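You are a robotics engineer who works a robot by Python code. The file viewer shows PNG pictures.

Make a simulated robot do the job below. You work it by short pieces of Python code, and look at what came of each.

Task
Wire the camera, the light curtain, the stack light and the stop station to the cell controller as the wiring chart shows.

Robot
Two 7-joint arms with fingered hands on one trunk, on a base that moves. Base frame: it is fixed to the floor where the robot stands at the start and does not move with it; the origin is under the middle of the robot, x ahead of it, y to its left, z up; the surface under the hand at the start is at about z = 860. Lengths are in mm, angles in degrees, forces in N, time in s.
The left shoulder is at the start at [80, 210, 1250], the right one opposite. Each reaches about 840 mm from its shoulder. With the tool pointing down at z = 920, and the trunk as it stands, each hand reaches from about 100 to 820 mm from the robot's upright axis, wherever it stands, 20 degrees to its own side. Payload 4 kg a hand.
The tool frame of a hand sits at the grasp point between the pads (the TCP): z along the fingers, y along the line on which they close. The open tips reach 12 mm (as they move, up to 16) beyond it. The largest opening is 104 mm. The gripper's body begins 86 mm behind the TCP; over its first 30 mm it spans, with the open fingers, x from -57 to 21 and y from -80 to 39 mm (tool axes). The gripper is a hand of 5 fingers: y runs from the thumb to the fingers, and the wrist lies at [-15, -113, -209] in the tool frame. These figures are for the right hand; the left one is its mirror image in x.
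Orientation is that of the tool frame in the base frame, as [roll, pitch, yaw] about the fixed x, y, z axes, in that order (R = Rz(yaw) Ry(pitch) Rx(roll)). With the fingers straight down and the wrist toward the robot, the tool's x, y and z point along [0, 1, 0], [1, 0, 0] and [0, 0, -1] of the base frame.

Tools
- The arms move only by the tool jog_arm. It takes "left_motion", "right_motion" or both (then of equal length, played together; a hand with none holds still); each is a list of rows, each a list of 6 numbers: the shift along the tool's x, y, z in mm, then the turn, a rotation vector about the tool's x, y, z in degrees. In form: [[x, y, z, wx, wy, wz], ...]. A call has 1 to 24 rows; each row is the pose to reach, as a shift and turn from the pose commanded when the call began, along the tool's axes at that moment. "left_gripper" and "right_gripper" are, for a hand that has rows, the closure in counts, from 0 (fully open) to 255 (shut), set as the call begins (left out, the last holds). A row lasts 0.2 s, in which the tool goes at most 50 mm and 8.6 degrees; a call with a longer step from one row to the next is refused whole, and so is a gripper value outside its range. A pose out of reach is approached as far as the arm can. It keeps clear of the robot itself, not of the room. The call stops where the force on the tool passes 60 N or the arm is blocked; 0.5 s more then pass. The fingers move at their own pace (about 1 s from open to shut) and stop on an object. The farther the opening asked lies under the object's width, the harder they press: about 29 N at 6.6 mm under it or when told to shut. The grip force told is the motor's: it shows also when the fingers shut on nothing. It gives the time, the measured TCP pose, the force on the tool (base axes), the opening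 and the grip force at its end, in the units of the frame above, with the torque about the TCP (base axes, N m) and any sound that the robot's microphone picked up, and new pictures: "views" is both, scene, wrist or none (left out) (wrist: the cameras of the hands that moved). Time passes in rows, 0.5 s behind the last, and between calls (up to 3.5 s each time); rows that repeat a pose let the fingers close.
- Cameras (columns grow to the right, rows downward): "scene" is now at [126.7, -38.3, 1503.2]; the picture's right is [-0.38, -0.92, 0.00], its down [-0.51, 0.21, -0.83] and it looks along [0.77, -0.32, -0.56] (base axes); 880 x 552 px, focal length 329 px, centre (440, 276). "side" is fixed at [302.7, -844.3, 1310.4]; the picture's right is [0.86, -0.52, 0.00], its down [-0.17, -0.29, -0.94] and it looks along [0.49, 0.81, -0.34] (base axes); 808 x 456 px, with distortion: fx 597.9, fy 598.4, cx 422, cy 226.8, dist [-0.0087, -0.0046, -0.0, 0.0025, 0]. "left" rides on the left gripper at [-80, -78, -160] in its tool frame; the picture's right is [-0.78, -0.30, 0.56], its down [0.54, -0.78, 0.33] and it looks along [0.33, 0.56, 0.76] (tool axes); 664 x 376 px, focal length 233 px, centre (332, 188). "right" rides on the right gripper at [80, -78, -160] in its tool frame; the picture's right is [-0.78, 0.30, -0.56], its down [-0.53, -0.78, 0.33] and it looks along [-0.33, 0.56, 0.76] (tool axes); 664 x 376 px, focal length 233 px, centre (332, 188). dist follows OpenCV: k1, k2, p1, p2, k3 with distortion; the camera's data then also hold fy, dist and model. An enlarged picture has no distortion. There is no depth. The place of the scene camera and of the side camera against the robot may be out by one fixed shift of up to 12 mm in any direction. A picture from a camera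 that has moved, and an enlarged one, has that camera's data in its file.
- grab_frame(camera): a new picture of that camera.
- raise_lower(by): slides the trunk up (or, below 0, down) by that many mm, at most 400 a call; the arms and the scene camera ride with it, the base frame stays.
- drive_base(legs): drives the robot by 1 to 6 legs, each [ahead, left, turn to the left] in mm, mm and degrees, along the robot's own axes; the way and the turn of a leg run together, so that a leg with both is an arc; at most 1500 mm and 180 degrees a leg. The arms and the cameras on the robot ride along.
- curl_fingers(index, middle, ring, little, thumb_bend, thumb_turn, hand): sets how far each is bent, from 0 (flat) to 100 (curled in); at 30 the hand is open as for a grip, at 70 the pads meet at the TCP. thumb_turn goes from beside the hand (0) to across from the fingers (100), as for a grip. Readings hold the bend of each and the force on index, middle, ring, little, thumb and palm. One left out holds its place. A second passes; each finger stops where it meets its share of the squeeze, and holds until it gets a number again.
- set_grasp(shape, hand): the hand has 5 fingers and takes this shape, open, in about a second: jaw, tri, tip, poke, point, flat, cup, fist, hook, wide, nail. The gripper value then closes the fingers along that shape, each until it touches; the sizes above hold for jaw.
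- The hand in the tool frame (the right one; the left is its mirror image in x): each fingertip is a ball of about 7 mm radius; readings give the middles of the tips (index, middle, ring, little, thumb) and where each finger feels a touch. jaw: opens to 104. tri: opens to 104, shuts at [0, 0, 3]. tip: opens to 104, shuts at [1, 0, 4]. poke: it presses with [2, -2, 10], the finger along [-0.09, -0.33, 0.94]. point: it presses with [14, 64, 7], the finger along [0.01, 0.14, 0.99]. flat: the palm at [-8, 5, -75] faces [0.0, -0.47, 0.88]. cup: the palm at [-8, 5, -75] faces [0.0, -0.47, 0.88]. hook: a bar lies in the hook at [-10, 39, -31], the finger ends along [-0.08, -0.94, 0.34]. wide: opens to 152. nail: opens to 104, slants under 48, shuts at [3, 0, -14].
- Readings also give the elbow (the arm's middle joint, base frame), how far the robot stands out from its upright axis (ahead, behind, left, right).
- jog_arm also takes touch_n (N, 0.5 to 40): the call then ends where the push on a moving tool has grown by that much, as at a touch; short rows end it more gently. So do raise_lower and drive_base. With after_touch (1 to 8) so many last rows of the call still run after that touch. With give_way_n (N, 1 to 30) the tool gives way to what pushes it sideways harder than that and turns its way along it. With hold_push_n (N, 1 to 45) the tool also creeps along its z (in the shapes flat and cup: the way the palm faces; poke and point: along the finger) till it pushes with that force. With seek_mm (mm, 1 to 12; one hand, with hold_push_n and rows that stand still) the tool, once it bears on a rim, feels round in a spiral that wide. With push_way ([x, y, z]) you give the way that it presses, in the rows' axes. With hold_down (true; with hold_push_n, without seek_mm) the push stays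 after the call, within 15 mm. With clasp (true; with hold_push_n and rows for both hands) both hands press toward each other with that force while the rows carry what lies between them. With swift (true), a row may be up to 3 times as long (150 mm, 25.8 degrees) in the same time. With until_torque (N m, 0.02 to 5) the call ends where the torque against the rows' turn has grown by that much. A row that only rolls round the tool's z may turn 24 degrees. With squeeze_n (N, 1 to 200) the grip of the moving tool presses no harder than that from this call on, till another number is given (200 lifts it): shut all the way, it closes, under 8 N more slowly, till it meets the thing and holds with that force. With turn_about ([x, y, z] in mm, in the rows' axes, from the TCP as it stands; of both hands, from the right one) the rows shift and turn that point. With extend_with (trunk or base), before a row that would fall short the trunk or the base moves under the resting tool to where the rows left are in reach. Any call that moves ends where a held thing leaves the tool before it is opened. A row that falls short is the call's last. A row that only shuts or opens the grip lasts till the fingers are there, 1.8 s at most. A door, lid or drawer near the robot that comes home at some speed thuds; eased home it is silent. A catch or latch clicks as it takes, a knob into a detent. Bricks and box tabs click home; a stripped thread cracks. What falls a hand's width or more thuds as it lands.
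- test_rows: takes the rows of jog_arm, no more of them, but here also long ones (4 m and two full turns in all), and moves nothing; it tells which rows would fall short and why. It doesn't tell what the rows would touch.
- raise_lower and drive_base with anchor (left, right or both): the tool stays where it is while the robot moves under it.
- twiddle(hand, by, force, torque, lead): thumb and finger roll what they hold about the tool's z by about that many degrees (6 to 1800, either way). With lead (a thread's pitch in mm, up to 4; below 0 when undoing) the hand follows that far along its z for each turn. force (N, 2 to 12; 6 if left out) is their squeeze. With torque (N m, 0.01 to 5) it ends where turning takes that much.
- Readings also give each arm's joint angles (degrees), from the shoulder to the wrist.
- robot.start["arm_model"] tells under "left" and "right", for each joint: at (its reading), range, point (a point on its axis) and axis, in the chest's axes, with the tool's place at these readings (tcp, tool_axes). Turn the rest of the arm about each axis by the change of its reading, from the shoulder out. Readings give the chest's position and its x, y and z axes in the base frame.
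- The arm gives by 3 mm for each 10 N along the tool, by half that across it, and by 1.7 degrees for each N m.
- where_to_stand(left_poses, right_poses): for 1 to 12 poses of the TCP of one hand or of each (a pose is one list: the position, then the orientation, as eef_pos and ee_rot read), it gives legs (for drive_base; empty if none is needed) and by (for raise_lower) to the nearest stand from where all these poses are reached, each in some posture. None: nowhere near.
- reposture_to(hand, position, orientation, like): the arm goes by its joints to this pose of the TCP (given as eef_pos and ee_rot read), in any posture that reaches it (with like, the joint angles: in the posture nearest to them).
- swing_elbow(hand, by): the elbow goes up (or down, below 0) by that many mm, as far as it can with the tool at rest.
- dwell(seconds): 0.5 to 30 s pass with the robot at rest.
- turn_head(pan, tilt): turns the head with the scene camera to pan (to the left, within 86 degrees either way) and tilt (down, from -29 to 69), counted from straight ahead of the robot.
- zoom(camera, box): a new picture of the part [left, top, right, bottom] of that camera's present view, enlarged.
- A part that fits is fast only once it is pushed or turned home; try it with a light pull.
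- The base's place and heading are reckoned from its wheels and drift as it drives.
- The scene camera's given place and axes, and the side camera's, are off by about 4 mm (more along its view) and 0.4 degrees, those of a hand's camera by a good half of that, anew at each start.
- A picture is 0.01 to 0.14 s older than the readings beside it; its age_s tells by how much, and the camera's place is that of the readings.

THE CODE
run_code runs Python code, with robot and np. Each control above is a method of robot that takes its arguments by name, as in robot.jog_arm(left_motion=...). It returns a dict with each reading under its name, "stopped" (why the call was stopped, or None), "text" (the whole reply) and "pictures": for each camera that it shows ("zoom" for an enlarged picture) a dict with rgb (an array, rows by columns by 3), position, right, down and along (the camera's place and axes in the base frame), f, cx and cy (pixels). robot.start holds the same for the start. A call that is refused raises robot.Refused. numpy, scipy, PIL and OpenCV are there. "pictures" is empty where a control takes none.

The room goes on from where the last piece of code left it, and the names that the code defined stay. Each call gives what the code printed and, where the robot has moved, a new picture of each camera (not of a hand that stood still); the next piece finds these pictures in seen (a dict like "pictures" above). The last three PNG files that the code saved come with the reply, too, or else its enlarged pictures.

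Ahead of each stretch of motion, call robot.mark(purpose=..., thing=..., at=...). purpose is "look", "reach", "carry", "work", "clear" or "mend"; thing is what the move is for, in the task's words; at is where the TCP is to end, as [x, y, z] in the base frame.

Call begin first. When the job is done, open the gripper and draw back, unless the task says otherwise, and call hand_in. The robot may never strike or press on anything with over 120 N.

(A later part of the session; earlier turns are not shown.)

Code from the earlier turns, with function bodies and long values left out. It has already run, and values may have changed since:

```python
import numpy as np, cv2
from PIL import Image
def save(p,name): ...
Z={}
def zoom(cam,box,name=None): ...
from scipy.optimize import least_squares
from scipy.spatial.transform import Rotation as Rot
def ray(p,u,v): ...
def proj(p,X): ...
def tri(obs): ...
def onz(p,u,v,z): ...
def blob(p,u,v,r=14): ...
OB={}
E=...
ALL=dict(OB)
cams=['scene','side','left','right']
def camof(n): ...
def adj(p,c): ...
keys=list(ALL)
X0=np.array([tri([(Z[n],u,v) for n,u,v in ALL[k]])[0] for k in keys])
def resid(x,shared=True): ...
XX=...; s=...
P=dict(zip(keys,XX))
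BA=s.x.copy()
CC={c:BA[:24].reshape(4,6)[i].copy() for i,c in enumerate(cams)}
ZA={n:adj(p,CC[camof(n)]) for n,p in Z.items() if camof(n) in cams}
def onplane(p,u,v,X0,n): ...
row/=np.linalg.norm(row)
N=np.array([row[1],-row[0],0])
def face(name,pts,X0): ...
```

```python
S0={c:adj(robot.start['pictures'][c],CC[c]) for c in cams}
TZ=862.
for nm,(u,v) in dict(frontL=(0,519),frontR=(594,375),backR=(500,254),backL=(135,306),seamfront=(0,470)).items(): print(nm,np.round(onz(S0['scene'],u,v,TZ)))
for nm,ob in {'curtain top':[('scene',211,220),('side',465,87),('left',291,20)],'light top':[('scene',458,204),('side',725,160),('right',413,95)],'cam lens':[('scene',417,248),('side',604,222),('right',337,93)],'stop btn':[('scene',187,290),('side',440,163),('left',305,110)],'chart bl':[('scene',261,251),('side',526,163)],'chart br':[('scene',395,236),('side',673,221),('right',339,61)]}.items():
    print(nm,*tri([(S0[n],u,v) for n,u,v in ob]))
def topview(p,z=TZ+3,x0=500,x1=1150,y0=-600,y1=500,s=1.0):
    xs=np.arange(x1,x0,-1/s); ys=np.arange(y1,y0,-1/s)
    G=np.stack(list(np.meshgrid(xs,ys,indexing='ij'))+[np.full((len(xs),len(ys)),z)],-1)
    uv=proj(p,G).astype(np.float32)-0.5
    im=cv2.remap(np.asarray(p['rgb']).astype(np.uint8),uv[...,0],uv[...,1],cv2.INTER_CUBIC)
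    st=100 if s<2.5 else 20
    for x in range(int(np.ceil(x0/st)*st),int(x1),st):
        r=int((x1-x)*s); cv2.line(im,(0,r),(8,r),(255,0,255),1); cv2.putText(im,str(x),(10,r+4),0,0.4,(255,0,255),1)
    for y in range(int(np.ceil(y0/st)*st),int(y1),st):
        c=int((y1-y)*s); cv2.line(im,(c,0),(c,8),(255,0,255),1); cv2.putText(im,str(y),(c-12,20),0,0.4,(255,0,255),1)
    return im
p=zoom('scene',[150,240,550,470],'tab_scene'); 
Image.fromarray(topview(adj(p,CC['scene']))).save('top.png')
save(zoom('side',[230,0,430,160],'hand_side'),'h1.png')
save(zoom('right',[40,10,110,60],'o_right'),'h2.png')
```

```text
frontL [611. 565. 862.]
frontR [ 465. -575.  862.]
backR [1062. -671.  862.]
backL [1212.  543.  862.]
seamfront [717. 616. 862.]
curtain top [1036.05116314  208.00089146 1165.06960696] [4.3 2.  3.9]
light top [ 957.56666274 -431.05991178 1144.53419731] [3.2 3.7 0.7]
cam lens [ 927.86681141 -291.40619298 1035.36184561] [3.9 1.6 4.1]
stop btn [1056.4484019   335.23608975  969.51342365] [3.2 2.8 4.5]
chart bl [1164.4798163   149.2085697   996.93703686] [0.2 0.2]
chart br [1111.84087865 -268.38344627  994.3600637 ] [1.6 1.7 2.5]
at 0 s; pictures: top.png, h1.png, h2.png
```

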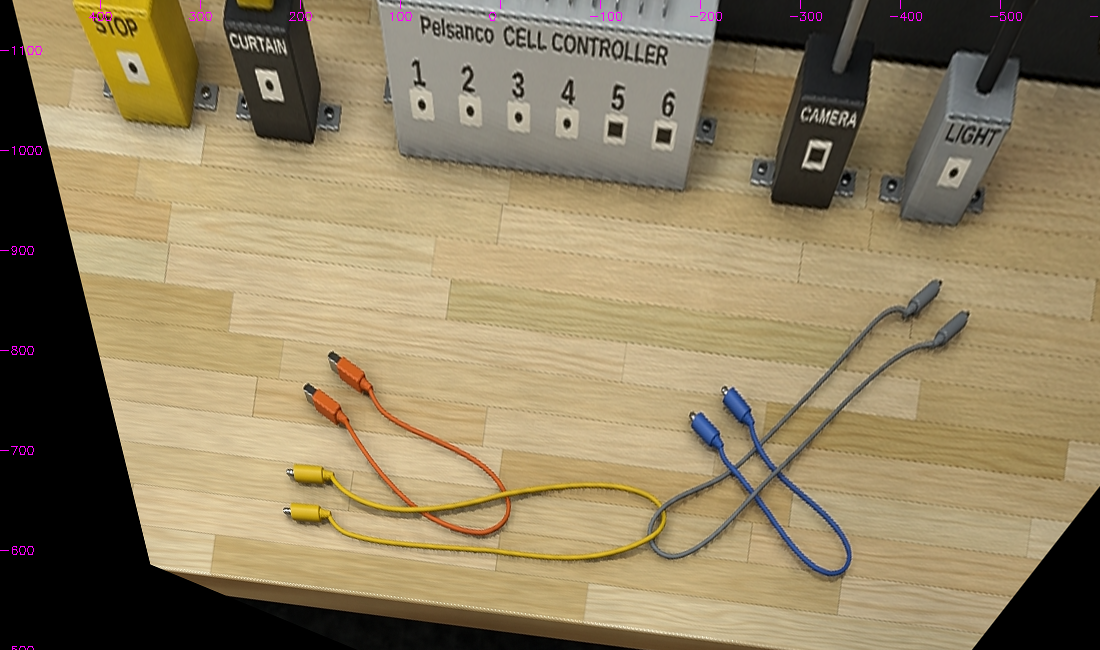

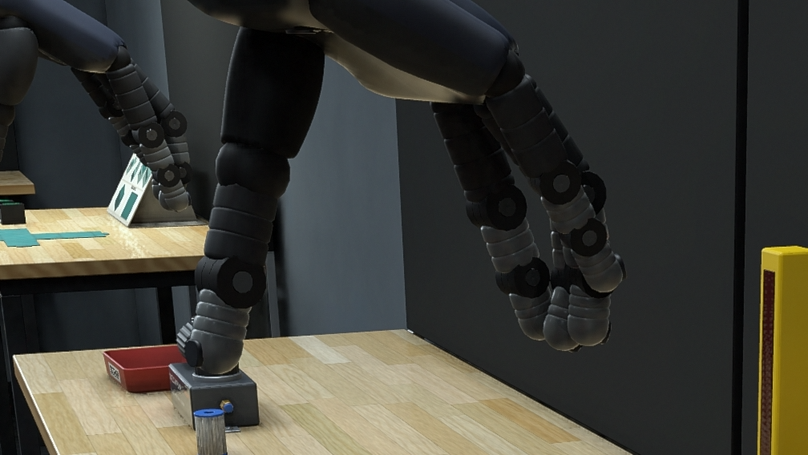

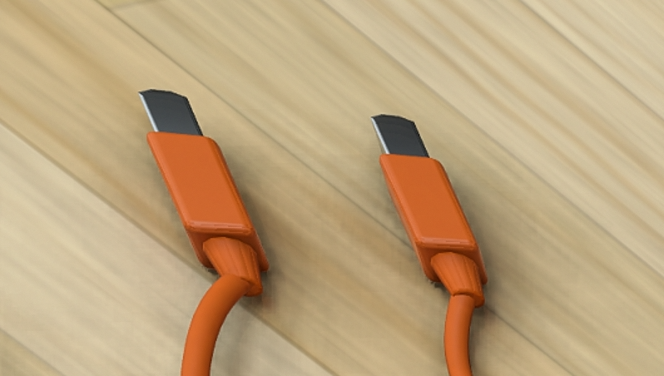

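```python
AM=robot.start['arm_model']
def fk(hand,q):
    m=AM[hand]; R=np.eye(3); t=np.zeros(3); pts=[]; axs=[]
    for i in range(7):
        a=np.array(m['axis'][i]); a/=np.linalg.norm(a); p=np.array(m['point'][i])
        pts.append(R@p+t); axs.append(R@a)
        Ri=Rot.from_rotvec(a*np.radians(q[i]-m['at'][i])).as_matrix()
        t=R@(p-Ri@p)+t; R=R@Ri
    T=np.array(m['tool_axes']).T
    return R@np.array(m['tcp'])+t, R@T, np.array(pts), np.array(axs)
def ik(hand,pc,Rc,q0,it=150):
    q=np.array(q0,float); rg=np.array(AM[hand]['range']); mid=rg.mean(1); half=(rg[:,1]-rg[:,0])/2
    for k in range(it):
        p,R,pts,axs=fk(hand,q)
        e=np.r_[(pc-p)/300,Rot.from_matrix(Rc@R.T).as_rotvec()]
        J=np.vstack([np.cross(axs,p-pts).T/300,axs.T])
        Jp=J.T@np.linalg.inv(J@J.T+1e-3*np.eye(6))
        g=-((q-mid)/half)**5*0.15 if k<it-25 else np.zeros(7)
        dq=Jp@e+(np.eye(7)-Jp@J)@g
        dq*=min(1,0.25/(np.abs(dq).max()+1e-9))
        q=np.clip(q+np.degrees(dq),rg[:,0],rg[:,1])
    p,R,pts,axs=fk(hand,q)
    return q,np.linalg.norm(pc-p),np.degrees(np.linalg.norm(Rot.from_matrix(Rc@R.T).as_rotvec())),pts
def RZ(a): return Rot.from_euler('z',a,degrees=True).as_matrix()
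def grip_R(hand,yaw,t,typ,roll=0):
    # pin along yaw. typ 'I': index side ahead, 'L': little-finger side ahead; t: lean back; roll about the pin axis
    s=1 if (hand=='right')==(typ=='I') else -1   # pin = s*tool x at t=0
    t=np.radians(t); z=np.array([np.sin(t),0,-np.cos(t)]); x=s*np.array([np.cos(t),0,np.sin(t)]); y=np.cross(z,x)
    return RZ(yaw)@Rot.from_euler('x',roll,degrees=True).as_matrix()@np.c_[x,y,z]
U=lambda yaw:np.array([np.cos(np.radians(yaw)),np.sin(np.radians(yaw)),0])
NY=-7.2
tasks=[('left','yA',[672,193,872],grip_R('left',85,50,'L')),('left','yB',[634,196,872],grip_R('left',85,50,'L')),
('left','bA',[742,-236,872],grip_R('left',38,50,'L')),('left','bB',[718,-205,872],grip_R('left',38,50,'L')),
('right','gA',[850,-422,872],grip_R('right',-48,50,'L')),('right','gB',[820,-450,872],grip_R('right',-48,50,'L')),
('right','oA',[772,150,872],grip_R('right',57,30,'I')),('right','oB',[740,173,872],grip_R('right',57,30,'I'))]
for k in('stop','curt','p1','p3'): tasks.append(('left',k,P[k]-16*N,grip_R('left',NY,50,'L')))
for k in('p4','light'): tasks.append(('right',k,P[k]-16*N,grip_R('right',NY,50,'L')))
for k in('p5','cam'): tasks.append(('right',k,P[k]-16*N,grip_R('right',NY,30,'I',roll=70)))
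def evalstand(bx,by,h,zc,tasks=tasks):
    for hand,k,p,R in tasks:
        pc=RZ(-h)@(np.array(p,float)-[bx,by,zc]); Rc=RZ(-h)@R
        q,e,er,pts=ik(hand,pc,Rc,AM[hand]['at'])
        print(hand,k,np.round(q),'err',round(e,1),round(er,1),'elbow',np.round(pts[3]+[0,0,zc]),'wrist',np.round(pts[5]+[0,0,zc]))
evalstand(270,0,-7,1200)
```

```text
left yA [  71.   17. -116.  114.  -46. -105.   17.] err 0.0 0.0 elbow [ 91. 307. 916.] wrist [ 267.   86. 1018.]
left yB [  73.   24. -128.  119.  -42. -113.   25.] err 0.0 0.0 elbow [101. 342. 931.] wrist [ 229.   84. 1018.]
left bA [-32.  56. -71.  57.  -7. -83.  28.] err 0.0 0.0 elbow [ 297.   97. 1030.] wrist [ 311. -203. 1018.]
left bB [-26.  51. -72.  68. -11. -89.  27.] err 0.0 0.0 elbow [ 292.  125. 1008.] wrist [ 283. -175. 1018.]
right gA [ 56.  32. -55.  83.  31. -42. -68.] err 0.0 0.0 elbow [ 148. -344.  941.] wrist [ 439. -335. 1018.]
right gB [ 59.  27. -48.  86.  36. -46. -81.] err 0.0 0.0 elbow [ 129. -326.  928.] wrist [ 413. -366. 1018.]
right oA [-40.  38. -26.  70. -22. -78. 101.] err 0.0 0.0 elbow [ 212. -108.  952.] wrist [ 327.  154. 1046.]
right oB [-47.  37. -22.  71. -26. -81. 103.] err 0.0 0.0 elbow [194. -94. 949.] wrist [ 292.  173. 1046.]
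left stop [  37.   72.  -22.    7.   82.  -75. -158.] err 0.0 0.0 elbow [ 294.  385. 1089.] wrist [ 543.  549. 1048.]
left curt [  40.   54.  -41.   48.   85.  -63. -131.] err 0.0 0.0 elbow [ 247.  372. 1013.] wrist [ 542.  419. 1048.]
left p1 [  35.   52.  -57.   62.   79.  -47. -109.] err 0.0 0.0 elbow [ 255.  354. 1006.] wrist [ 542.  274. 1048.]
left p3 [ 26.  54. -65.  63.  72. -38. -92.] err 0.0 0.0 elbow [ 283.  333. 1019.] wrist [ 541.  182. 1048.]
right p4 [ 13.  56. -64.  59.  60. -33. -77.] err 0.0 0.0 elbow [ 310. -283. 1026.] wrist [ 540.  -91. 1048.]
right light [  41.   56.  -37.   42.   85.  -67. -136.] err 0.0 0.0 elbow [ 250. -377. 1020.] wrist [ 538. -458. 1048.]
right p5 [-12.  49.  10.  54.  18. -75. 118.] err 0.0 0.0 elbow [ 284. -162.  988.] wrist [ 573. -148. 1068.]
right cam [ 23.  52. -19.  49.  45. -78. 107.] err 0.0 0.0 elbow [ 281. -303. 1001.] wrist [ 572. -339. 1068.]
at 0 s; pictures: none, as the robot has not moved
```

```python
def eul(R): return Rot.from_matrix(R).as_euler('xyz',degrees=True)
def mat(e): return Rot.from_euler('xyz',e,degrees=True).as_matrix()
L=[list(map(float,np.r_[p,eul(R)])) for h,k,p,R in tasks if h=='left']
Rr=[list(map(float,np.r_[p,eul(R)])) for h,k,p,R in tasks if h=='right']
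r=robot.where_to_stand(left_poses=L,right_poses=Rr); print(r['text'])
evalstand(285,25,-7,1190)
save(zoom('right',[0,280,170,376]),'h1.png'); save(zoom('left',[494,280,664,376]),'h2.png')
```

```text
legs: [[450.0, 0.0, 0.0]]
by: -100.0
left yA [   7.   90. -135.  115.   52. -107.  103.] err 0.0 0.0 elbow [ 372.  263. 1206.] wrist [ 256.   59. 1018.]
left yB [   0.   91. -139.  119.   59. -107.  114.] err 0.0 0.0 elbow [ 376.  225. 1211.] wrist [ 217.   58. 1018.]
left bA [-37.  60. -72.  52.  -3. -84.  30.] err 0.0 0.0 elbow [ 293.   70. 1036.] wrist [ 299. -230. 1018.]
left bB [-31.  56. -75.  64.  -5. -91.  30.] err 0.0 0.0 elbow [ 298.   98. 1021.] wrist [ 271. -202. 1018.]
right gA [ 58.  31. -51.  84.  36. -46. -76.] err 0.0 0.0 elbow [ 141. -342.  928.] wrist [ 427. -362. 1018.]
right gB [ 60.  27. -43.  86.  40. -50. -87.] err 0.0 0.0 elbow [ 126. -324.  917.] wrist [ 401. -393. 1018.]
right oA [-37.  33. -26.  79. -23. -82.  97.] err 0.0 0.0 elbow [ 202. -126.  930.] wrist [ 315.  127. 1046.]
right oB [-46.  32. -22.  80. -27. -84. 100.] err 0.0 0.0 elbow [ 183. -112.  927.] wrist [ 280.  146. 1046.]
left stop [  43.   63.  -32.   30.   86.  -74. -145.] err 0.0 0.0 elbow [ 260.  393. 1038.] wrist [ 531.  522. 1048.]
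left curt [  43.   52.  -47.   56.   84.  -61. -124.] err 0.0 0.0 elbow [235. 376. 996.] wrist [ 531.  392. 1048.]
left p1 [  35.   52.  -61.   67.   76.  -45. -101.] err 0.0 0.0 elbow [255. 359. 999.] wrist [ 530.  248. 1048.]
left p3 [ 25.  55. -67.  67.  67. -37. -83.] err 0.0 0.0 elbow [ 288.  331. 1014.] wrist [ 529.  156. 1048.]
right p4 [ 19.  54. -64.  66.  59. -37. -77.] err 0.0 0.0 elbow [ 296. -304. 1008.] wrist [ 528. -117. 1048.]
right light [  44.   57.  -36.   42.   86.  -70. -137.] err 0.0 0.0 elbow [ 243. -388. 1015.] wrist [ 526. -485. 1048.]
right p5 [ -7.  46.   6.  59.  22. -79. 119.] err 0.0 0.0 elbow [ 278. -183.  968.] wrist [ 561. -174. 1068.]
right cam [ 29.  52. -25.  52.  50. -80. 107.] err 0.0 0.0 elbow [ 272. -326.  993.] wrist [ 560. -366. 1068.]
at 0 s; pictures: scene, side, h1.png, h2.png
```

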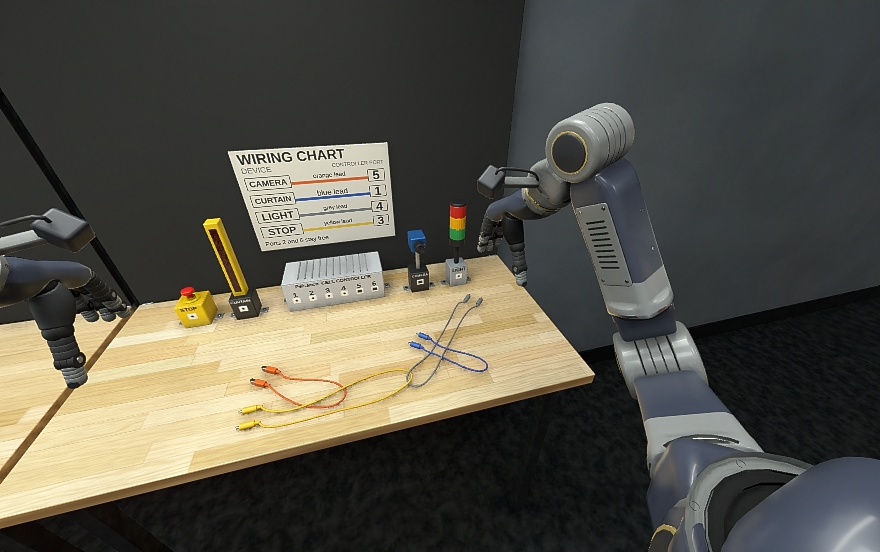

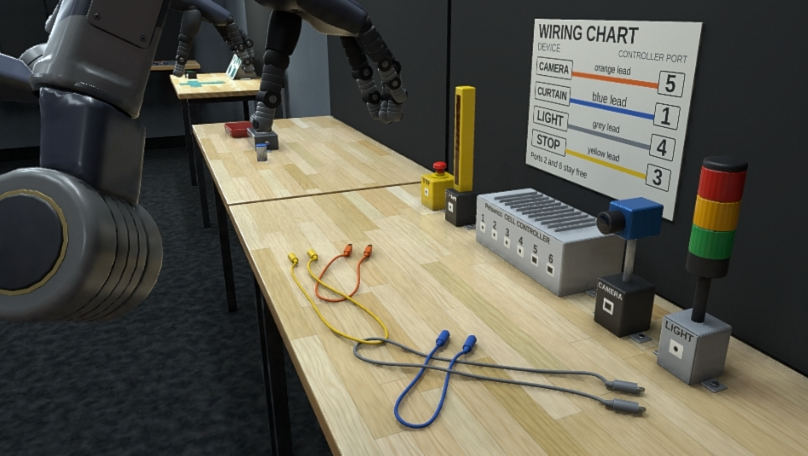

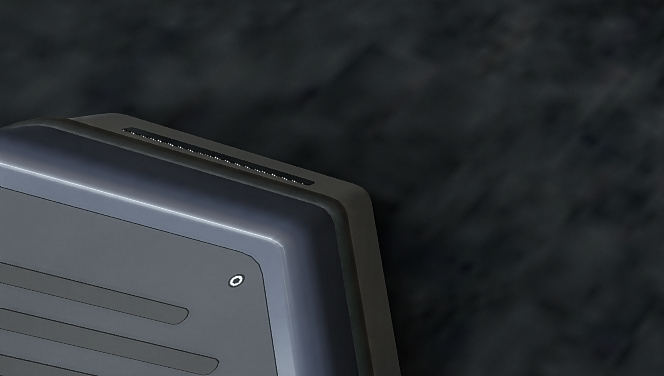

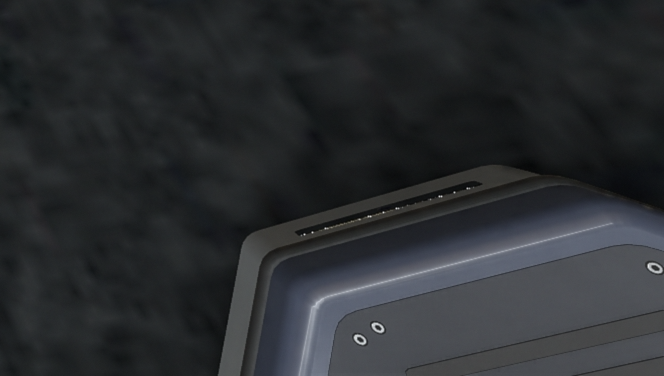

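```python
def wts(bx,by,h,zc,sel):
    out=[]
    for hand,k,p,R in sel:
        pc=RZ(-h)@(np.array(p,float)-[bx,by,zc])+[1.4,-0.6,1249.6]; Rc=RZ(-h)@R
        r=robot.where_to_stand(**{hand+'_poses':[list(map(float,np.r_[pc,eul(Rc)]))]})
        out.append((k,r['text'].replace('\n',' ')))
    return out
for st in [(285,25,-7,1190),(320,25,-7,1170)]:
    print(st)
    for o in wts(*st,tasks): print('  ',o)
```

```text
(285, 25, -7, 1190)
   ('yA', 'legs: [] by: 0.0')
   ('yB', 'legs: [] by: 0.0')
   ('bA', 'legs: [[0.0, -75.0, 0.0]] by: 0.0')
   ('bB', 'legs: [] by: -100.0')
   ('gA', 'legs: [] by: 0.0')
   ('gB', 'legs: [] by: 0.0')
   ('oA', 'legs: [] by: 0.0')
   ('oB', 'legs: [] by: 0.0')
   ('stop', 'legs: [[75.0, 75.0, 0.0]] by: 0.0')
   ('curt', 'legs: [[75.0, 0.0, 0.0]] by: 0.0')
   ('p1', 'legs: [] by: 0.0')
   ('p3', 'legs: [] by: 0.0')
   ('p4', 'legs: [] by: 0.0')
   ('light', 'legs: [[75.0, -75.0, 0.0]] by: 0.0')
   ('p5', 'legs: [[75.0, 0.0, 0.0]] by: 0.0')
   ('cam', 'legs: [[75.0, 0.0, 0.0]] by: 0.0')
(320, 25, -7, 1170)
   ('yA', 'legs: [] by: 0.0')
   ('yB', 'legs: [] by: 0.0')
   ('bA', 'legs: [[0.0, -75.0, 0.0]] by: 0.0')
   ('bB', 'legs: [] by: 0.0')
   ('gA', 'legs: [] by: 0.0')
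   ('gB', 'legs: [] by: 0.0')
   ('oA', 'legs: [] by: 0.0')
   ('oB', 'legs: [] by: 0.0')
   ('stop', 'legs: [[75.0, 0.0, 0.0]] by: 0.0')
   ('curt', 'legs: [] by: 0.0')
   ('p1', 'legs: [] by: 0.0')
   ('p3', 'legs: [] by: 0.0')
   ('p4', 'legs: [] by: 0.0')
   ('light', 'legs: [[0.0, -75.0, 0.0]] by: 0.0')
   ('p5', 'legs: [] by: 0.0')
   ('cam', 'legs: [] by: -100.0')
at 0 s; pictures: scene, side
```

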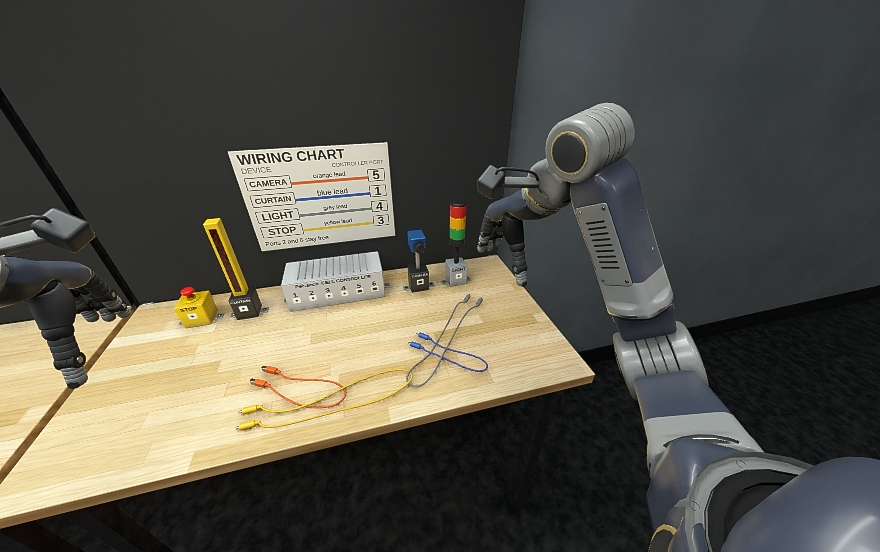

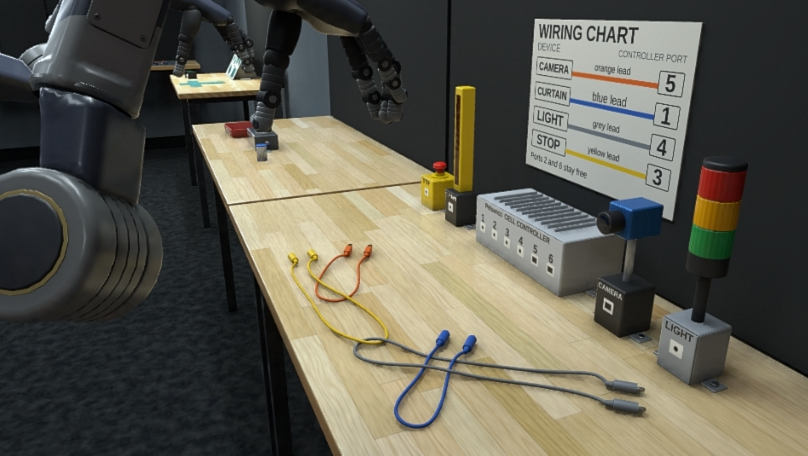

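```python
robot.mark(purpose='reach',thing='blue lead',at=[718,-205,872])
r=robot.drive_base(legs=[[314,21,-6.8]]); print(r['stopped'],r['robot x, y, heading'])
r=robot.raise_lower(by=-55); print(r['stopped'])
r=robot.turn_head(pan=0,tilt=50)
r=robot.set_grasp(shape='tip',hand='left')
r=robot.set_grasp(shape='tip',hand='right'); print(r['text'])
last=r
```

```text
None [317.0, 2.1, -6.5]
None
t: 7.4
left_eef_pos: [878.3, 181.0, 1161.4]
left_ee_rot: [-179.8, -0.1, 83.2]
left_contact_force: [0.4, 0.7, -0.1]
left_ft_torque: [0.0, 0.0, 0.02]
left_finger_gap: 103.8
left_grip_force: 0.1
left_shape: tip
left_bend: [30.0, 93.0, 95.0, 96.0, 30.0, 97.0]
left_finger forces: [0.0, 0.0, 0.0, 0.0, 0.0, 0.0]
left_fingertips: [[-1.2, 58.0, 2.0], [9.1, -4.0, -47.4], [24.6, -6.8, -55.5], [35.8, -8.3, -62.0], [0.3, -60.4, 1.7]]
left_joint angles: [40.5, 83.6, -41.7, 91.9, 55.8, -108.2, 29.8]
left_elbow: [657.1, 376.8, 1146.1]
right_eef_pos: [789.7, -359.0, 1161.5]
right_ee_rot: [-179.8, 0.1, 83.1]
right_contact_force: [0.8, -0.6, -0.3]
right_ft_torque: [0.0, 0.01, -0.02]
right_finger_gap: 103.0
right_grip_force: 0.2
right_shape: tip
right_bend: [31.0, 92.0, 93.0, 92.0, 30.0, 97.0]
right_finger forces: [0.0, 0.0, 0.1, 0.0, 0.0, 0.0]
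right_fingertips: [[1.4, 58.0, 3.2], [-9.2, -3.1, -46.0], [-24.7, -6.6, -52.3], [-35.9, -9.8, -55.2], [0.6, -57.8, 1.9]]
right_joint angles: [42.9, 77.2, -29.5, 93.9, 50.0, -115.5, 17.6]
right_elbow: [547.5, -438.5, 1110.2]
trunk travel left (down, up): [-570.0, 270.0]
robot x, y, heading: [317.0, 2.0, -6.5]
stands out: [607.0, 270.0, 489.0, 486.0]
chest position: [318.7, 2.6, 1193.4]
chest axes: [[0.993, -0.118, -0.0028], [0.118, 0.993, 0.0001], [0.0028, -0.0005, 1.0]]
head pan, tilt: [-0.1, 50.0]
at 7 s; pictures: scene, right, left, side
```

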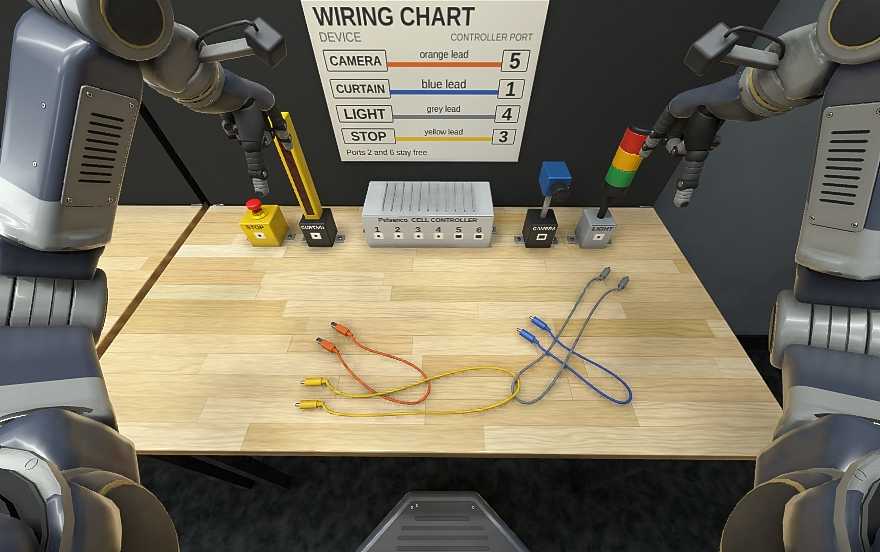

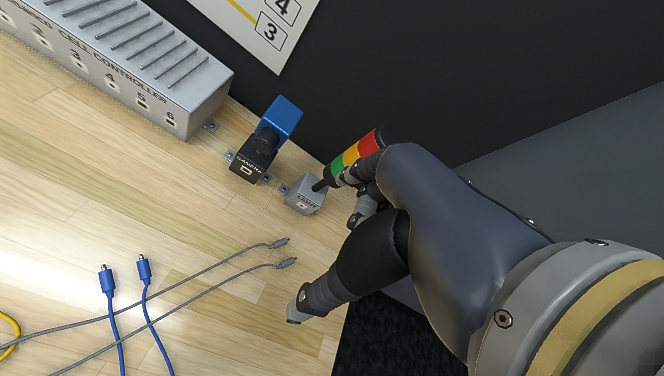

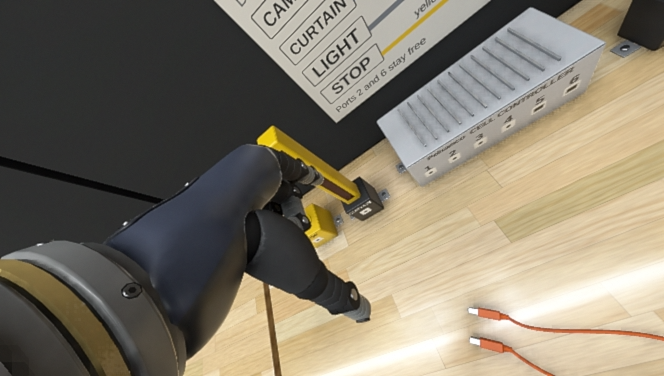

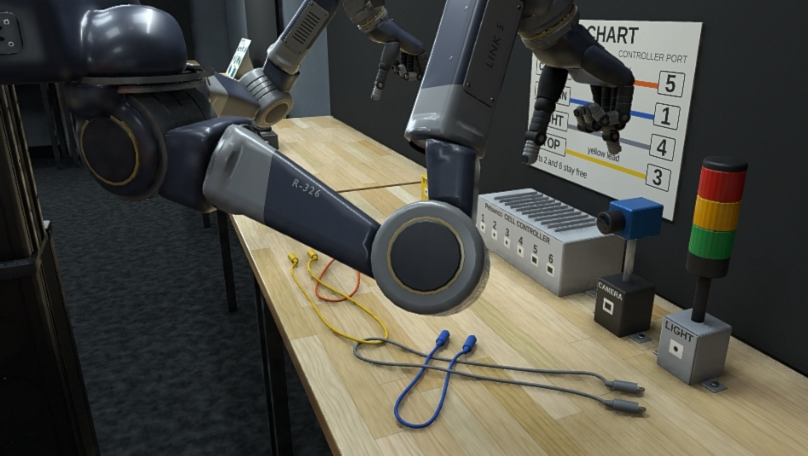

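```python
SZ={'scene':(880,552),'side':(808,456),'left':(664,376),'right':(664,376)}
def frame(cam): return robot.grab_frame(camera=cam)['pictures'][cam]
def Rcam(p): return np.c_[p['right'],p['down'],p['along']]
def zoom_at(cam,X,mag=6,fr=None,name=None):
    fr=fr or frame(cam)
    u,v=proj(cor(fr,cam),X); W,H=SZ[cam]; w,h=W/mag/2,H/mag/2
    u=np.clip(u,w,W-w); v=np.clip(v,h,H-h)
    return zoom(cam,[float(u-w),float(v-h),float(u+w),float(v+h)],name)
# corrections: hand cams and scene cam in their own axes, scene shift and side camera in base axes
CAL={'left':np.zeros(6),'right':np.zeros(6),'scene':np.zeros(6),'shift':np.array([-8.,12,2.5]),'side':CC['side'].copy()}
def cor(p,cam,CALx=None):
    C=CALx or CAL
    if cam=='side': return adj(p,C['side'])
    R=Rcam(p); c=np.r_[R@C[cam][:3],R@C[cam][3:]]
    if cam=='scene': c[:3]+=C['shift']
    return adj(p,c)
def find_sock(p,cam,k,rad=9):
    q=cor(p,cam); X=P[k]; u,v=proj(q,X); sc=q['f']/((X-q['position'])@q['along'])
    g=cv2.GaussianBlur(np.asarray(p['rgb']).astype(np.float32).mean(2),(0,0),0.7)
    hw,hh=(6.5,4.5) if k in('p5','p6','cam') else (2.3,2.3)
    up=np.array([0,0,1.])
    inner=proj(q,np.array([X+a*hw*0.8*row+b*hh*0.8*up for a in(-1,0,1) for b in(-1,0,1)]))
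    ring=proj(q,np.array([X+a*9*row+b*7.6*up for a,b in[(-1,-1),(-1,0),(-1,1),(0,1),(1,1),(1,0),(1,-1),(0,-1)]]))
    R=int(rad*sc)+1; du,dv=np.meshgrid(np.arange(-R,R+1),np.arange(-R,R+1))
    def samp(pts): return np.array([cv2.remap(g,(a+du-0.5).astype(np.float32),(b+dv-0.5).astype(np.float32),cv2.INTER_LINEAR) for a,b in pts])
    s=samp(ring).min(0)-samp(inner).mean(0); i=np.unravel_index(np.argmax(s),s.shape)
    u1,v1=u+du[i],v+dv[i]; hi=np.median(samp(ring)[:,i[0],i[1]]); lo=samp(inner)[:,i[0],i[1]].min()
    if s[i]<25: return None
    n,l=cv2.connectedComponents((g<(hi+lo)/2).astype(np.uint8),connectivity=4)
    lab=l[int(v1),int(u1)]
    if lab==0: return None
    m=l==lab
    a=proj(q,X+row)-[u,v]; b=proj(q,X+up)-[u,v]; area=m.sum()/abs(a[0]*b[1]-a[1]*b[0])
    exp=125 if hw>3 else 37
    if not 0.6*exp<area<1.45*exp: return None
    md=cv2.dilate(m.astype(np.uint8),np.ones((3,3)))>0; w=np.clip((hi-g)/(hi-lo),0,1)*md
    ys,xs=np.nonzero(md); ww=w[ys,xs]
    return (xs*ww).sum()/ww.sum()+0.5,(ys*ww).sum()/ww.sum()+0.5,area
SOBS=[]  # (stand, cam, camera dict, key, u, v)
strip=lambda p:{a:b for a,b in p.items() if a!='rgb'}
for k,l in OB.items():
    for n,u,v in l: SOBS.append((0,camof(n),strip(Z[n]),k,u,v))
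for k,l in E.items():
    for n,u,v in l: SOBS.append((0,camof(n),strip(Z[n]),k,u,v))
SOCK=['p1','p2','p3','p4','p5','p6','stop','curt','cam','light']
def collect(cam,ks,stand=1,rad=9,add=True):
    fr=frame(cam); out=[]
    for k in ks:
        u,v=proj(cor(fr,cam),P[k]); W,H=SZ[cam]
        if not(6<u<W-6 and 6<v<H-6) or (P[k]-fr['position'])@fr['along']<0: continue
        p=zoom_at(cam,P[k],6,fr); f=find_sock(p,cam,k,rad)
        if f is None: print(cam,k,'none'); continue
        q=cor(p,cam); d=onplane(q,f[0],f[1],P[k],N)-P[k]
        print(cam,k,'area',round(f[2]),'off(left,up)',np.round([d@row,d[2]],1))
        out.append((stand,cam,strip(p),k,f[0],f[1]))
    if add: SOBS.extend(out)
    return out
for c in('scene','left','right'): collect(c,SOCK,rad=14)
save(zoom('side',[480,0,680,175],'hand_side'),'h1.png')
save(zoom('scene',[620,60,760,215],'rh_scene'),'h2.png')
save(zoom('side',[330,0,450,110],'lhand_side'),'h3.png')
```

```text
scene p1 area 37 off(left,up) [ 2.4 -0.1]
scene p2 area 38 off(left,up) [ 2.5 -0.1]
scene p3 area 38 off(left,up) [ 2.6 -0.1]
scene p4 area 38 off(left,up) [ 2.7 -0.1]
scene p5 area 125 off(left,up) [ 2.8 -0.1]
scene p6 area 125 off(left,up) [3. 0.]
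scene stop area 36 off(left,up) [ 1.8 -0.2]
scene curt area 38 off(left,up) [ 2.  -0.1]
scene cam area 131 off(left,up) [3.3 0.2]
scene light area 38 off(left,up) [3.7 0.2]
left p1 area 37 off(left,up) [1.1 8.3]
left p2 area 37 off(left,up) [1.9 8.1]
left p3 area 38 off(left,up) [2.7 7.9]
left p4 area 38 off(left,up) [3.5 7.8]
left p5 area 128 off(left,up) [4.2 7.6]
left p6 area 127 off(left,up) [5.  7.6]
left stop area 36 off(left,up) [-4.4  9.1]
left curt area 37 off(left,up) [-1.7  8.7]
right p2 area 38 off(left,up) [-0.2 -2.8]
right p3 area 37 off(left,up) [-0.1 -2.9]
right p4 area 38 off(left,up) [-0.1 -2.9]
right p5 area 125 off(left,up) [-0. -3.]
right p6 area 125 off(left,up) [-0.1 -3. ]
right cam area 127 off(left,up) [-0.7 -3. ]
right light area 38 off(left,up) [-1.5 -3.2]
at 7 s; pictures: h1.png, h2.png, h3.png
```

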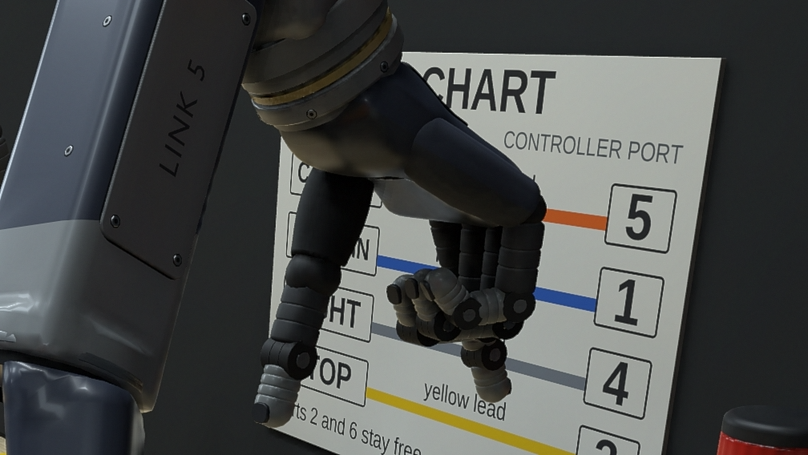

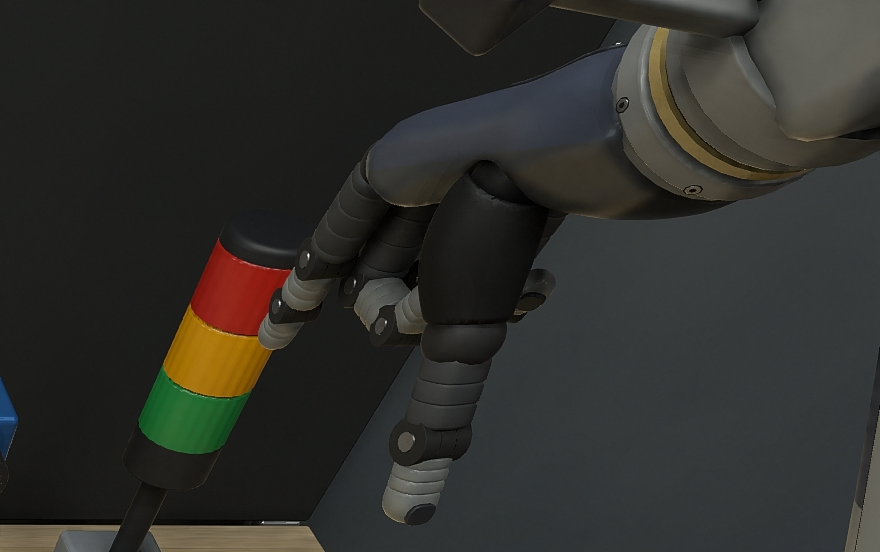

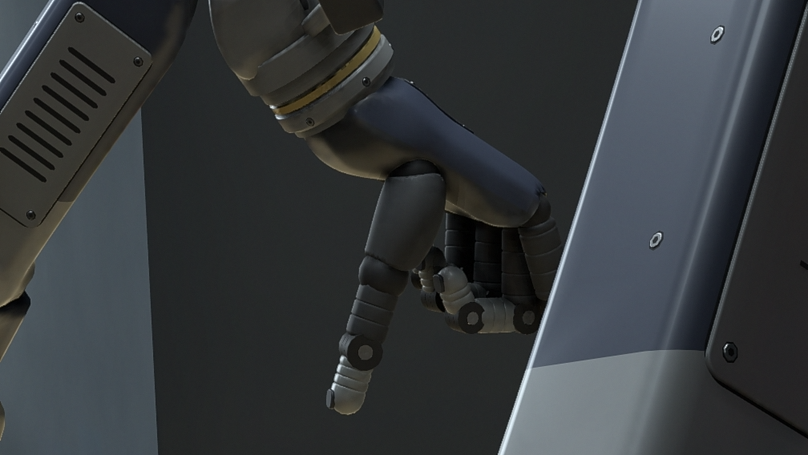

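```python
def run_ba(verbose=True):
    global P,CAL,row,N,NY,ODO
    ks=[k for k in keys if sum(o[3]==k for o in SOBS)>=2]
    cur=max(o[0] for o in SOBS)
    def unpack(x):
        C={'left':x[0:6],'right':x[6:12],'scene':x[12:18],'shift':x[18:21],'side':x[21:27].copy()}
        C['side'][:3]+=x[18:21]
        return C,x[27:27+3*cur].reshape(-1,3),x[27+3*cur:].reshape(-1,3)
    c0=np.array([800.,0,0])
    def res(x):
        C,od,X=unpack(x); r=[]
        for st,cam,p,k,u,v in SOBS:
            Xk=X[ks.index(k)]
            if st<cur: Xk=RZ(od[st,2])@(Xk-c0)+c0+[od[st,0],od[st,1],0]
            q=cor(p,cam,C); d=(Xk-q['position'])@q['along']
            s=(0.12*q['f']/d+0.3) if k in SOCK else 2.5
            if cam in('left','right'): s*=1.5
            r+=list((proj(q,Xk)-[u,v])/s)
        for i in(0,6): r+=list(x[i:i+3]/1.4)+list(x[i+3:i+6]/0.14)
        r+=list(x[12:15]/[2,2,3.5])+list(x[15:18]/0.25)+list(x[18:21]/8)+list(x[21:24]/2.8)+list(x[24:27]/0.25)
        r+=list((od/[10,10,1]).ravel())
        zs=X[:10,2]; r+=list((zs-zs.mean())/0.1)
        return np.array(r)
    x0=np.r_[np.zeros(27+3*cur),np.array([P[k] for k in ks]).ravel()]
    s=least_squares(res,x0,loss='soft_l1',f_scale=2.0)
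    C,od,X=unpack(s.x); ODO=od
    # side camera into the present frame
    o=od[0]; Ri=RZ(-o[2]); sp=adj(robot.start['pictures']['side'],C['side'])
    pos=Ri@(sp['position']-c0-[o[0],o[1],0])+c0
    C['side']=np.r_[pos-robot.start['pictures']['side']['position'],np.degrees(Rot.from_matrix(Ri@Rot.from_rotvec(np.radians(C['side'][3:])).as_matrix()).as_rotvec())]
    CAL=C; P.update(dict(zip(ks,X)))
    row=P['p1']-P['p6']; row[2]=0; row/=np.linalg.norm(row); N=np.array([row[1],-row[0],0]); NY=np.degrees(np.arctan2(N[1],N[0]))
    if verbose:
        print('cost',round(s.cost,1),'n',len(SOBS),'odo',np.round(od,2),'NY',round(NY,2))
        for c in C: print(c,np.round(C[c],2))
        for k in SOCK: print(k,np.round(P[k],1),'depth rel p3',round((P[k]-P['p3'])@N,1),'left',round((P[k]-P['p3'])@row,1))
run_ba()
```

```text
cost 31.7 n 104 odo [[-0.45 -0.09  0.02]] NY -7.48
left [-0.1   4.81 -1.21  0.3   0.01  0.04]
right [ 2.17 -1.12  2.22  0.16 -0.41  0.04]
scene [ 1.3   0.44 -7.99  0.04 -0.14  0.1 ]
shift [-4.71  9.78 -2.11]
side [-4.44 12.15 -2.61 -0.03 -0.19 -0.25]
p1 [993.8  74.2 901. ] depth rel p3 0.0 left 92.3
p2 [987.7  28.5 901.1] depth rel p3 -0.0 left 46.1
p3 [981.8 -17.3 901. ] depth rel p3 0.0 left 0.0
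p4 [975.8 -63.  901.1] depth rel p3 0.0 left -46.1
p5 [ 969.8 -108.8  901.1] depth rel p3 0.0 left -92.3
p6 [ 963.8 -154.6  901.1] depth rel p3 0.0 left -138.4
stop [1029.5  347.9  901. ] depth rel p3 -0.2 left 368.3
curt [1012.7  218.5  901. ] depth rel p3 -0.1 left 237.8
cam [ 945.2 -298.4  901. ] depth rel p3 0.3 left -283.5
light [ 928.3 -427.4  901. ] depth rel p3 0.4 left -413.6
at 7 s; pictures: none, as the robot has not moved
```

```python
DIM=dict(rb=7.5,lb=30.,rp=3.0,lp=10.,lk=11.,rk1=4.6,rk2=3.2)
def plugR(yaw,pitch,roll=0): return Rot.from_euler('ZYX',[yaw,-pitch,roll],degrees=True).as_matrix()
def contour_round(x,q,D):
    # x: front-face centre xyz, yaw, pitch. returns 3D contour points, outward 3D normals, part ids
    c=np.array(x[:3]); a=plugR(x[3],x[4])[:,0]; w=q['position']-(c-10*a); wa=w@a; wp=w-wa*a; dist=np.linalg.norm(wp); e1=wp/dist; e2=np.cross(a,e1)
    pts=[];nr=[];ids=[]
    def sides(s0,s1,r0,r1,n,i):
        for t in np.linspace(0,1,n):
            s=s0+(s1-s0)*t; r=r0+(r1-r0)*t; ca=r/dist
            for sg in(-1,1):
                d=ca*e1+sg*np.sqrt(1-ca*ca)*e2; pts.append(c+s*a+r*d); nr.append(d); ids.append(i)
    def arc(s,r,sg,n,i,amax=60,out=1):
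        for th in np.radians(np.linspace(-amax,amax,n)):
            d=sg*np.cos(th)*e1+np.sin(th)*e2; pts.append(c+s*a+r*d); nr.append(d*np.sign(abs(wa)+1e-9)+out*a*0.8); ids.append(i)
    sides(-D['lb']+2,-1.5,D['rb'],D['rb'],12,0)
    front=wa>0
    arc(0,D['rb'],-1 if front else 1,9,1,70,1) if front else arc(0,D['rb'],1,9,1,70,1)
    arc(-D['lb']+0.3,D['rb']-0.3,1 if front else -1,9,2,70,-1)
    hid=0 if front else (D['rb'])*abs(wa)/dist
    if hid<D['lp']-3: sides(hid+0.7,D['lp']-2,D['rp'],D['rp'],5,3)
    if hid<D['lp']+1: arc(D['lp'],D['rp']-1.2,-1 if front else 1,3,4,35,1)
    hid=(D['rb'])*abs(wa)/dist if front else 0
    if hid<D['lk']-3:
        t=(hid+1.5)/D['lk']; sides(-D['lb']-hid-1.5,-D['lb']-D['lk']+1.5,D['rk1']+(D['rk2']-D['rk1'])*t,D['rk2']+0.2,4,5)
    return np.array(pts),np.array(nr),np.array(ids)
def edge_targets(q,pts,nr,Rmm):
    im=q.get('_f')
    if im is None:
        im=cv2.GaussianBlur(cv2.cvtColor(np.asarray(q['rgb']).astype(np.uint8),cv2.COLOR_RGB2LAB).astype(np.float32)*np.array([0.6,1.5,1.5],np.float32),(0,0),0.8); q['_f']=im
    uv=proj(q,pts); n=proj(q,pts+nr*0.1)-uv; n/=np.linalg.norm(n,axis=1,keepdims=True)+1e-9
    sc=q['f']/((pts.mean(0)-q['position'])@q['along']); R=max(Rmm*sc,2.0); ts=np.arange(-R-1,R+1.01,0.25)
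    S=uv[:,None,:]+ts[None,:,None]*n[:,None,:]
    v=cv2.remap(im,(S[...,0]-0.5).astype(np.float32),(S[...,1]-0.5).astype(np.float32),cv2.INTER_LINEAR,borderMode=cv2.BORDER_REPLICATE)
    g=np.linalg.norm(v[:,8:]-v[:,:-8],axis=2); tt=ts[4:-4]; g2=g*np.exp(-0.5*(tt/R)**2)[None]
    i=g2.argmax(1); st=g[np.arange(len(i)),i]
    return uv+tt[i][:,None]*n,n,np.clip((st-3)/12,0,1),sc
def fit_plug(views,x0,D=None,free=None,dims=(),prior=None,Rs=(4,3,2,1.2,0.8,0.6),cont=contour_round,mask=None):
    D=dict(D or DIM); x=np.array(x0,float); free=list(free if free is not None else range(len(x)))
    for Rmm in Rs:
        T=[]
        for j,q in enumerate(views):
            pts,nr,ids=cont(x,q,D); tg,n,w,sc=edge_targets(q,pts,nr,Rmm)
            if mask: w=w*mask(q,pts,ids)
            T.append((tg,n,w,sc,len(pts)))
        def res(y):
            xx=x.copy(); xx[free]=y[:len(free)]; DD=dict(D); DD.update(zip(dims,y[len(free):])); r=[]
            for q,(tg,n,w,sc,m) in zip(views,T):
                pts=cont(xx,q,DD)[0]
                r+=list(((proj(q,pts)-tg)*n).sum(1)*w/(0.7+0.1*sc)) if len(pts)==m else [0]*m
            if prior: r+=list(prior(xx))
            return np.array(r)
        s=least_squares(res,np.r_[x[free],[D[d] for d in dims]],loss='cauchy',f_scale=max(1,Rmm*1.5),diff_step=None,x_scale=1.0)
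        x[free]=s.x[:len(free)]; D.update(zip(dims,s.x[len(free):]))
    return x,D,np.median(np.abs(s.fun))
def overlay(q,x,D=None,cont=contour_round,extra=(),size=420,half=42):
    pts=cont(x,q,D or DIM)[0]; c=proj(q,np.array(x[:3])-8*plugR(x[3],x[4])[:,0]); sc=q['f']/((np.array(x[:3])-q['position'])@q['along'])
    k=size/(2*half*sc); M=np.array([[k,0,size/2-k*(c[0]-0.5)-0.5],[0,k,size/2-k*(c[1]-0.5)-0.5]])
    im=cv2.warpAffine(np.asarray(q['rgb']).astype(np.uint8),M,(size,size),flags=cv2.INTER_CUBIC)
    for u in proj(q,pts): cv2.circle(im,tuple(np.round(((u-c)*k+size/2-0.5)*16).astype(int)),18,(255,0,255),-1,cv2.LINE_AA,4)
    for X in extra:
        cv2.drawMarker(im,tuple(np.round((proj(q,X)-c)*k+size/2-0.5).astype(int)),(0,255,0),cv2.MARKER_CROSS,9,1)
    return im
def show(ims,name='o.png'): Image.fromarray(np.hstack(ims)).save(name)
def views_at(X,cs,mag=6): return [cor(zoom_at(c,X,mag),c) for c in cs]
rows_=[]
for nm,g in dict(gB=[828,-459,869,-47,0],gA=[859,-430,869,-47,0],bB=[729,-193,869,38,0]).items():
    V=views_at(np.array(g[:3])-10*U(g[3]),['scene','side','right'])
    ims=[]
    for q in V:
        x,D,e=fit_plug([q],g,free=[0,1,3],Rs=(5,4,3,2,1.2))
        x,D,e=fit_plug([q],x,free=[0,1,3],dims=('rb','lb','lp','rp'),Rs=(2,1.2,0.8))
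        print(nm,np.round(x,1),{k:round(v,1) for k,v in D.items()},round(e,2)); ims.append(overlay(q,x,D))
    rows_.append(np.hstack(ims))
Image.fromarray(np.vstack(rows_)).save('o.png')
```

```text
Traceback (most recent call last):
  File "code19", line 72, in <module>
    x,D,e=fit_plug([q],x,free=[0,1,3],dims=('rb','lb','lp','rp'),Rs=(2,1.2,0.8))
          ~~~~~~~~^^^^^^^^^^^^^^^^^^^^^^^^^^^^^^^^^^^^^^^^^^^^^^^^^^^^^^^^^^^^^^
  File "code19", line 53, in fit_plug
    s=least_squares(res,np.r_[x[free],[D[d] for d in dims]],loss='cauchy',f_scale=max(1,Rmm*1.5),diff_step=None,x_scale=1.0)
numpy._core._exceptions._UFuncOutputCastingError: Cannot cast ufunc 'multiply' output from dtype('float64') to dtype('int64') with casting rule 'same_kind'
at 7 s; pictures: 104_zoom.png, 106_zoom.png, 108_zoom.png
```

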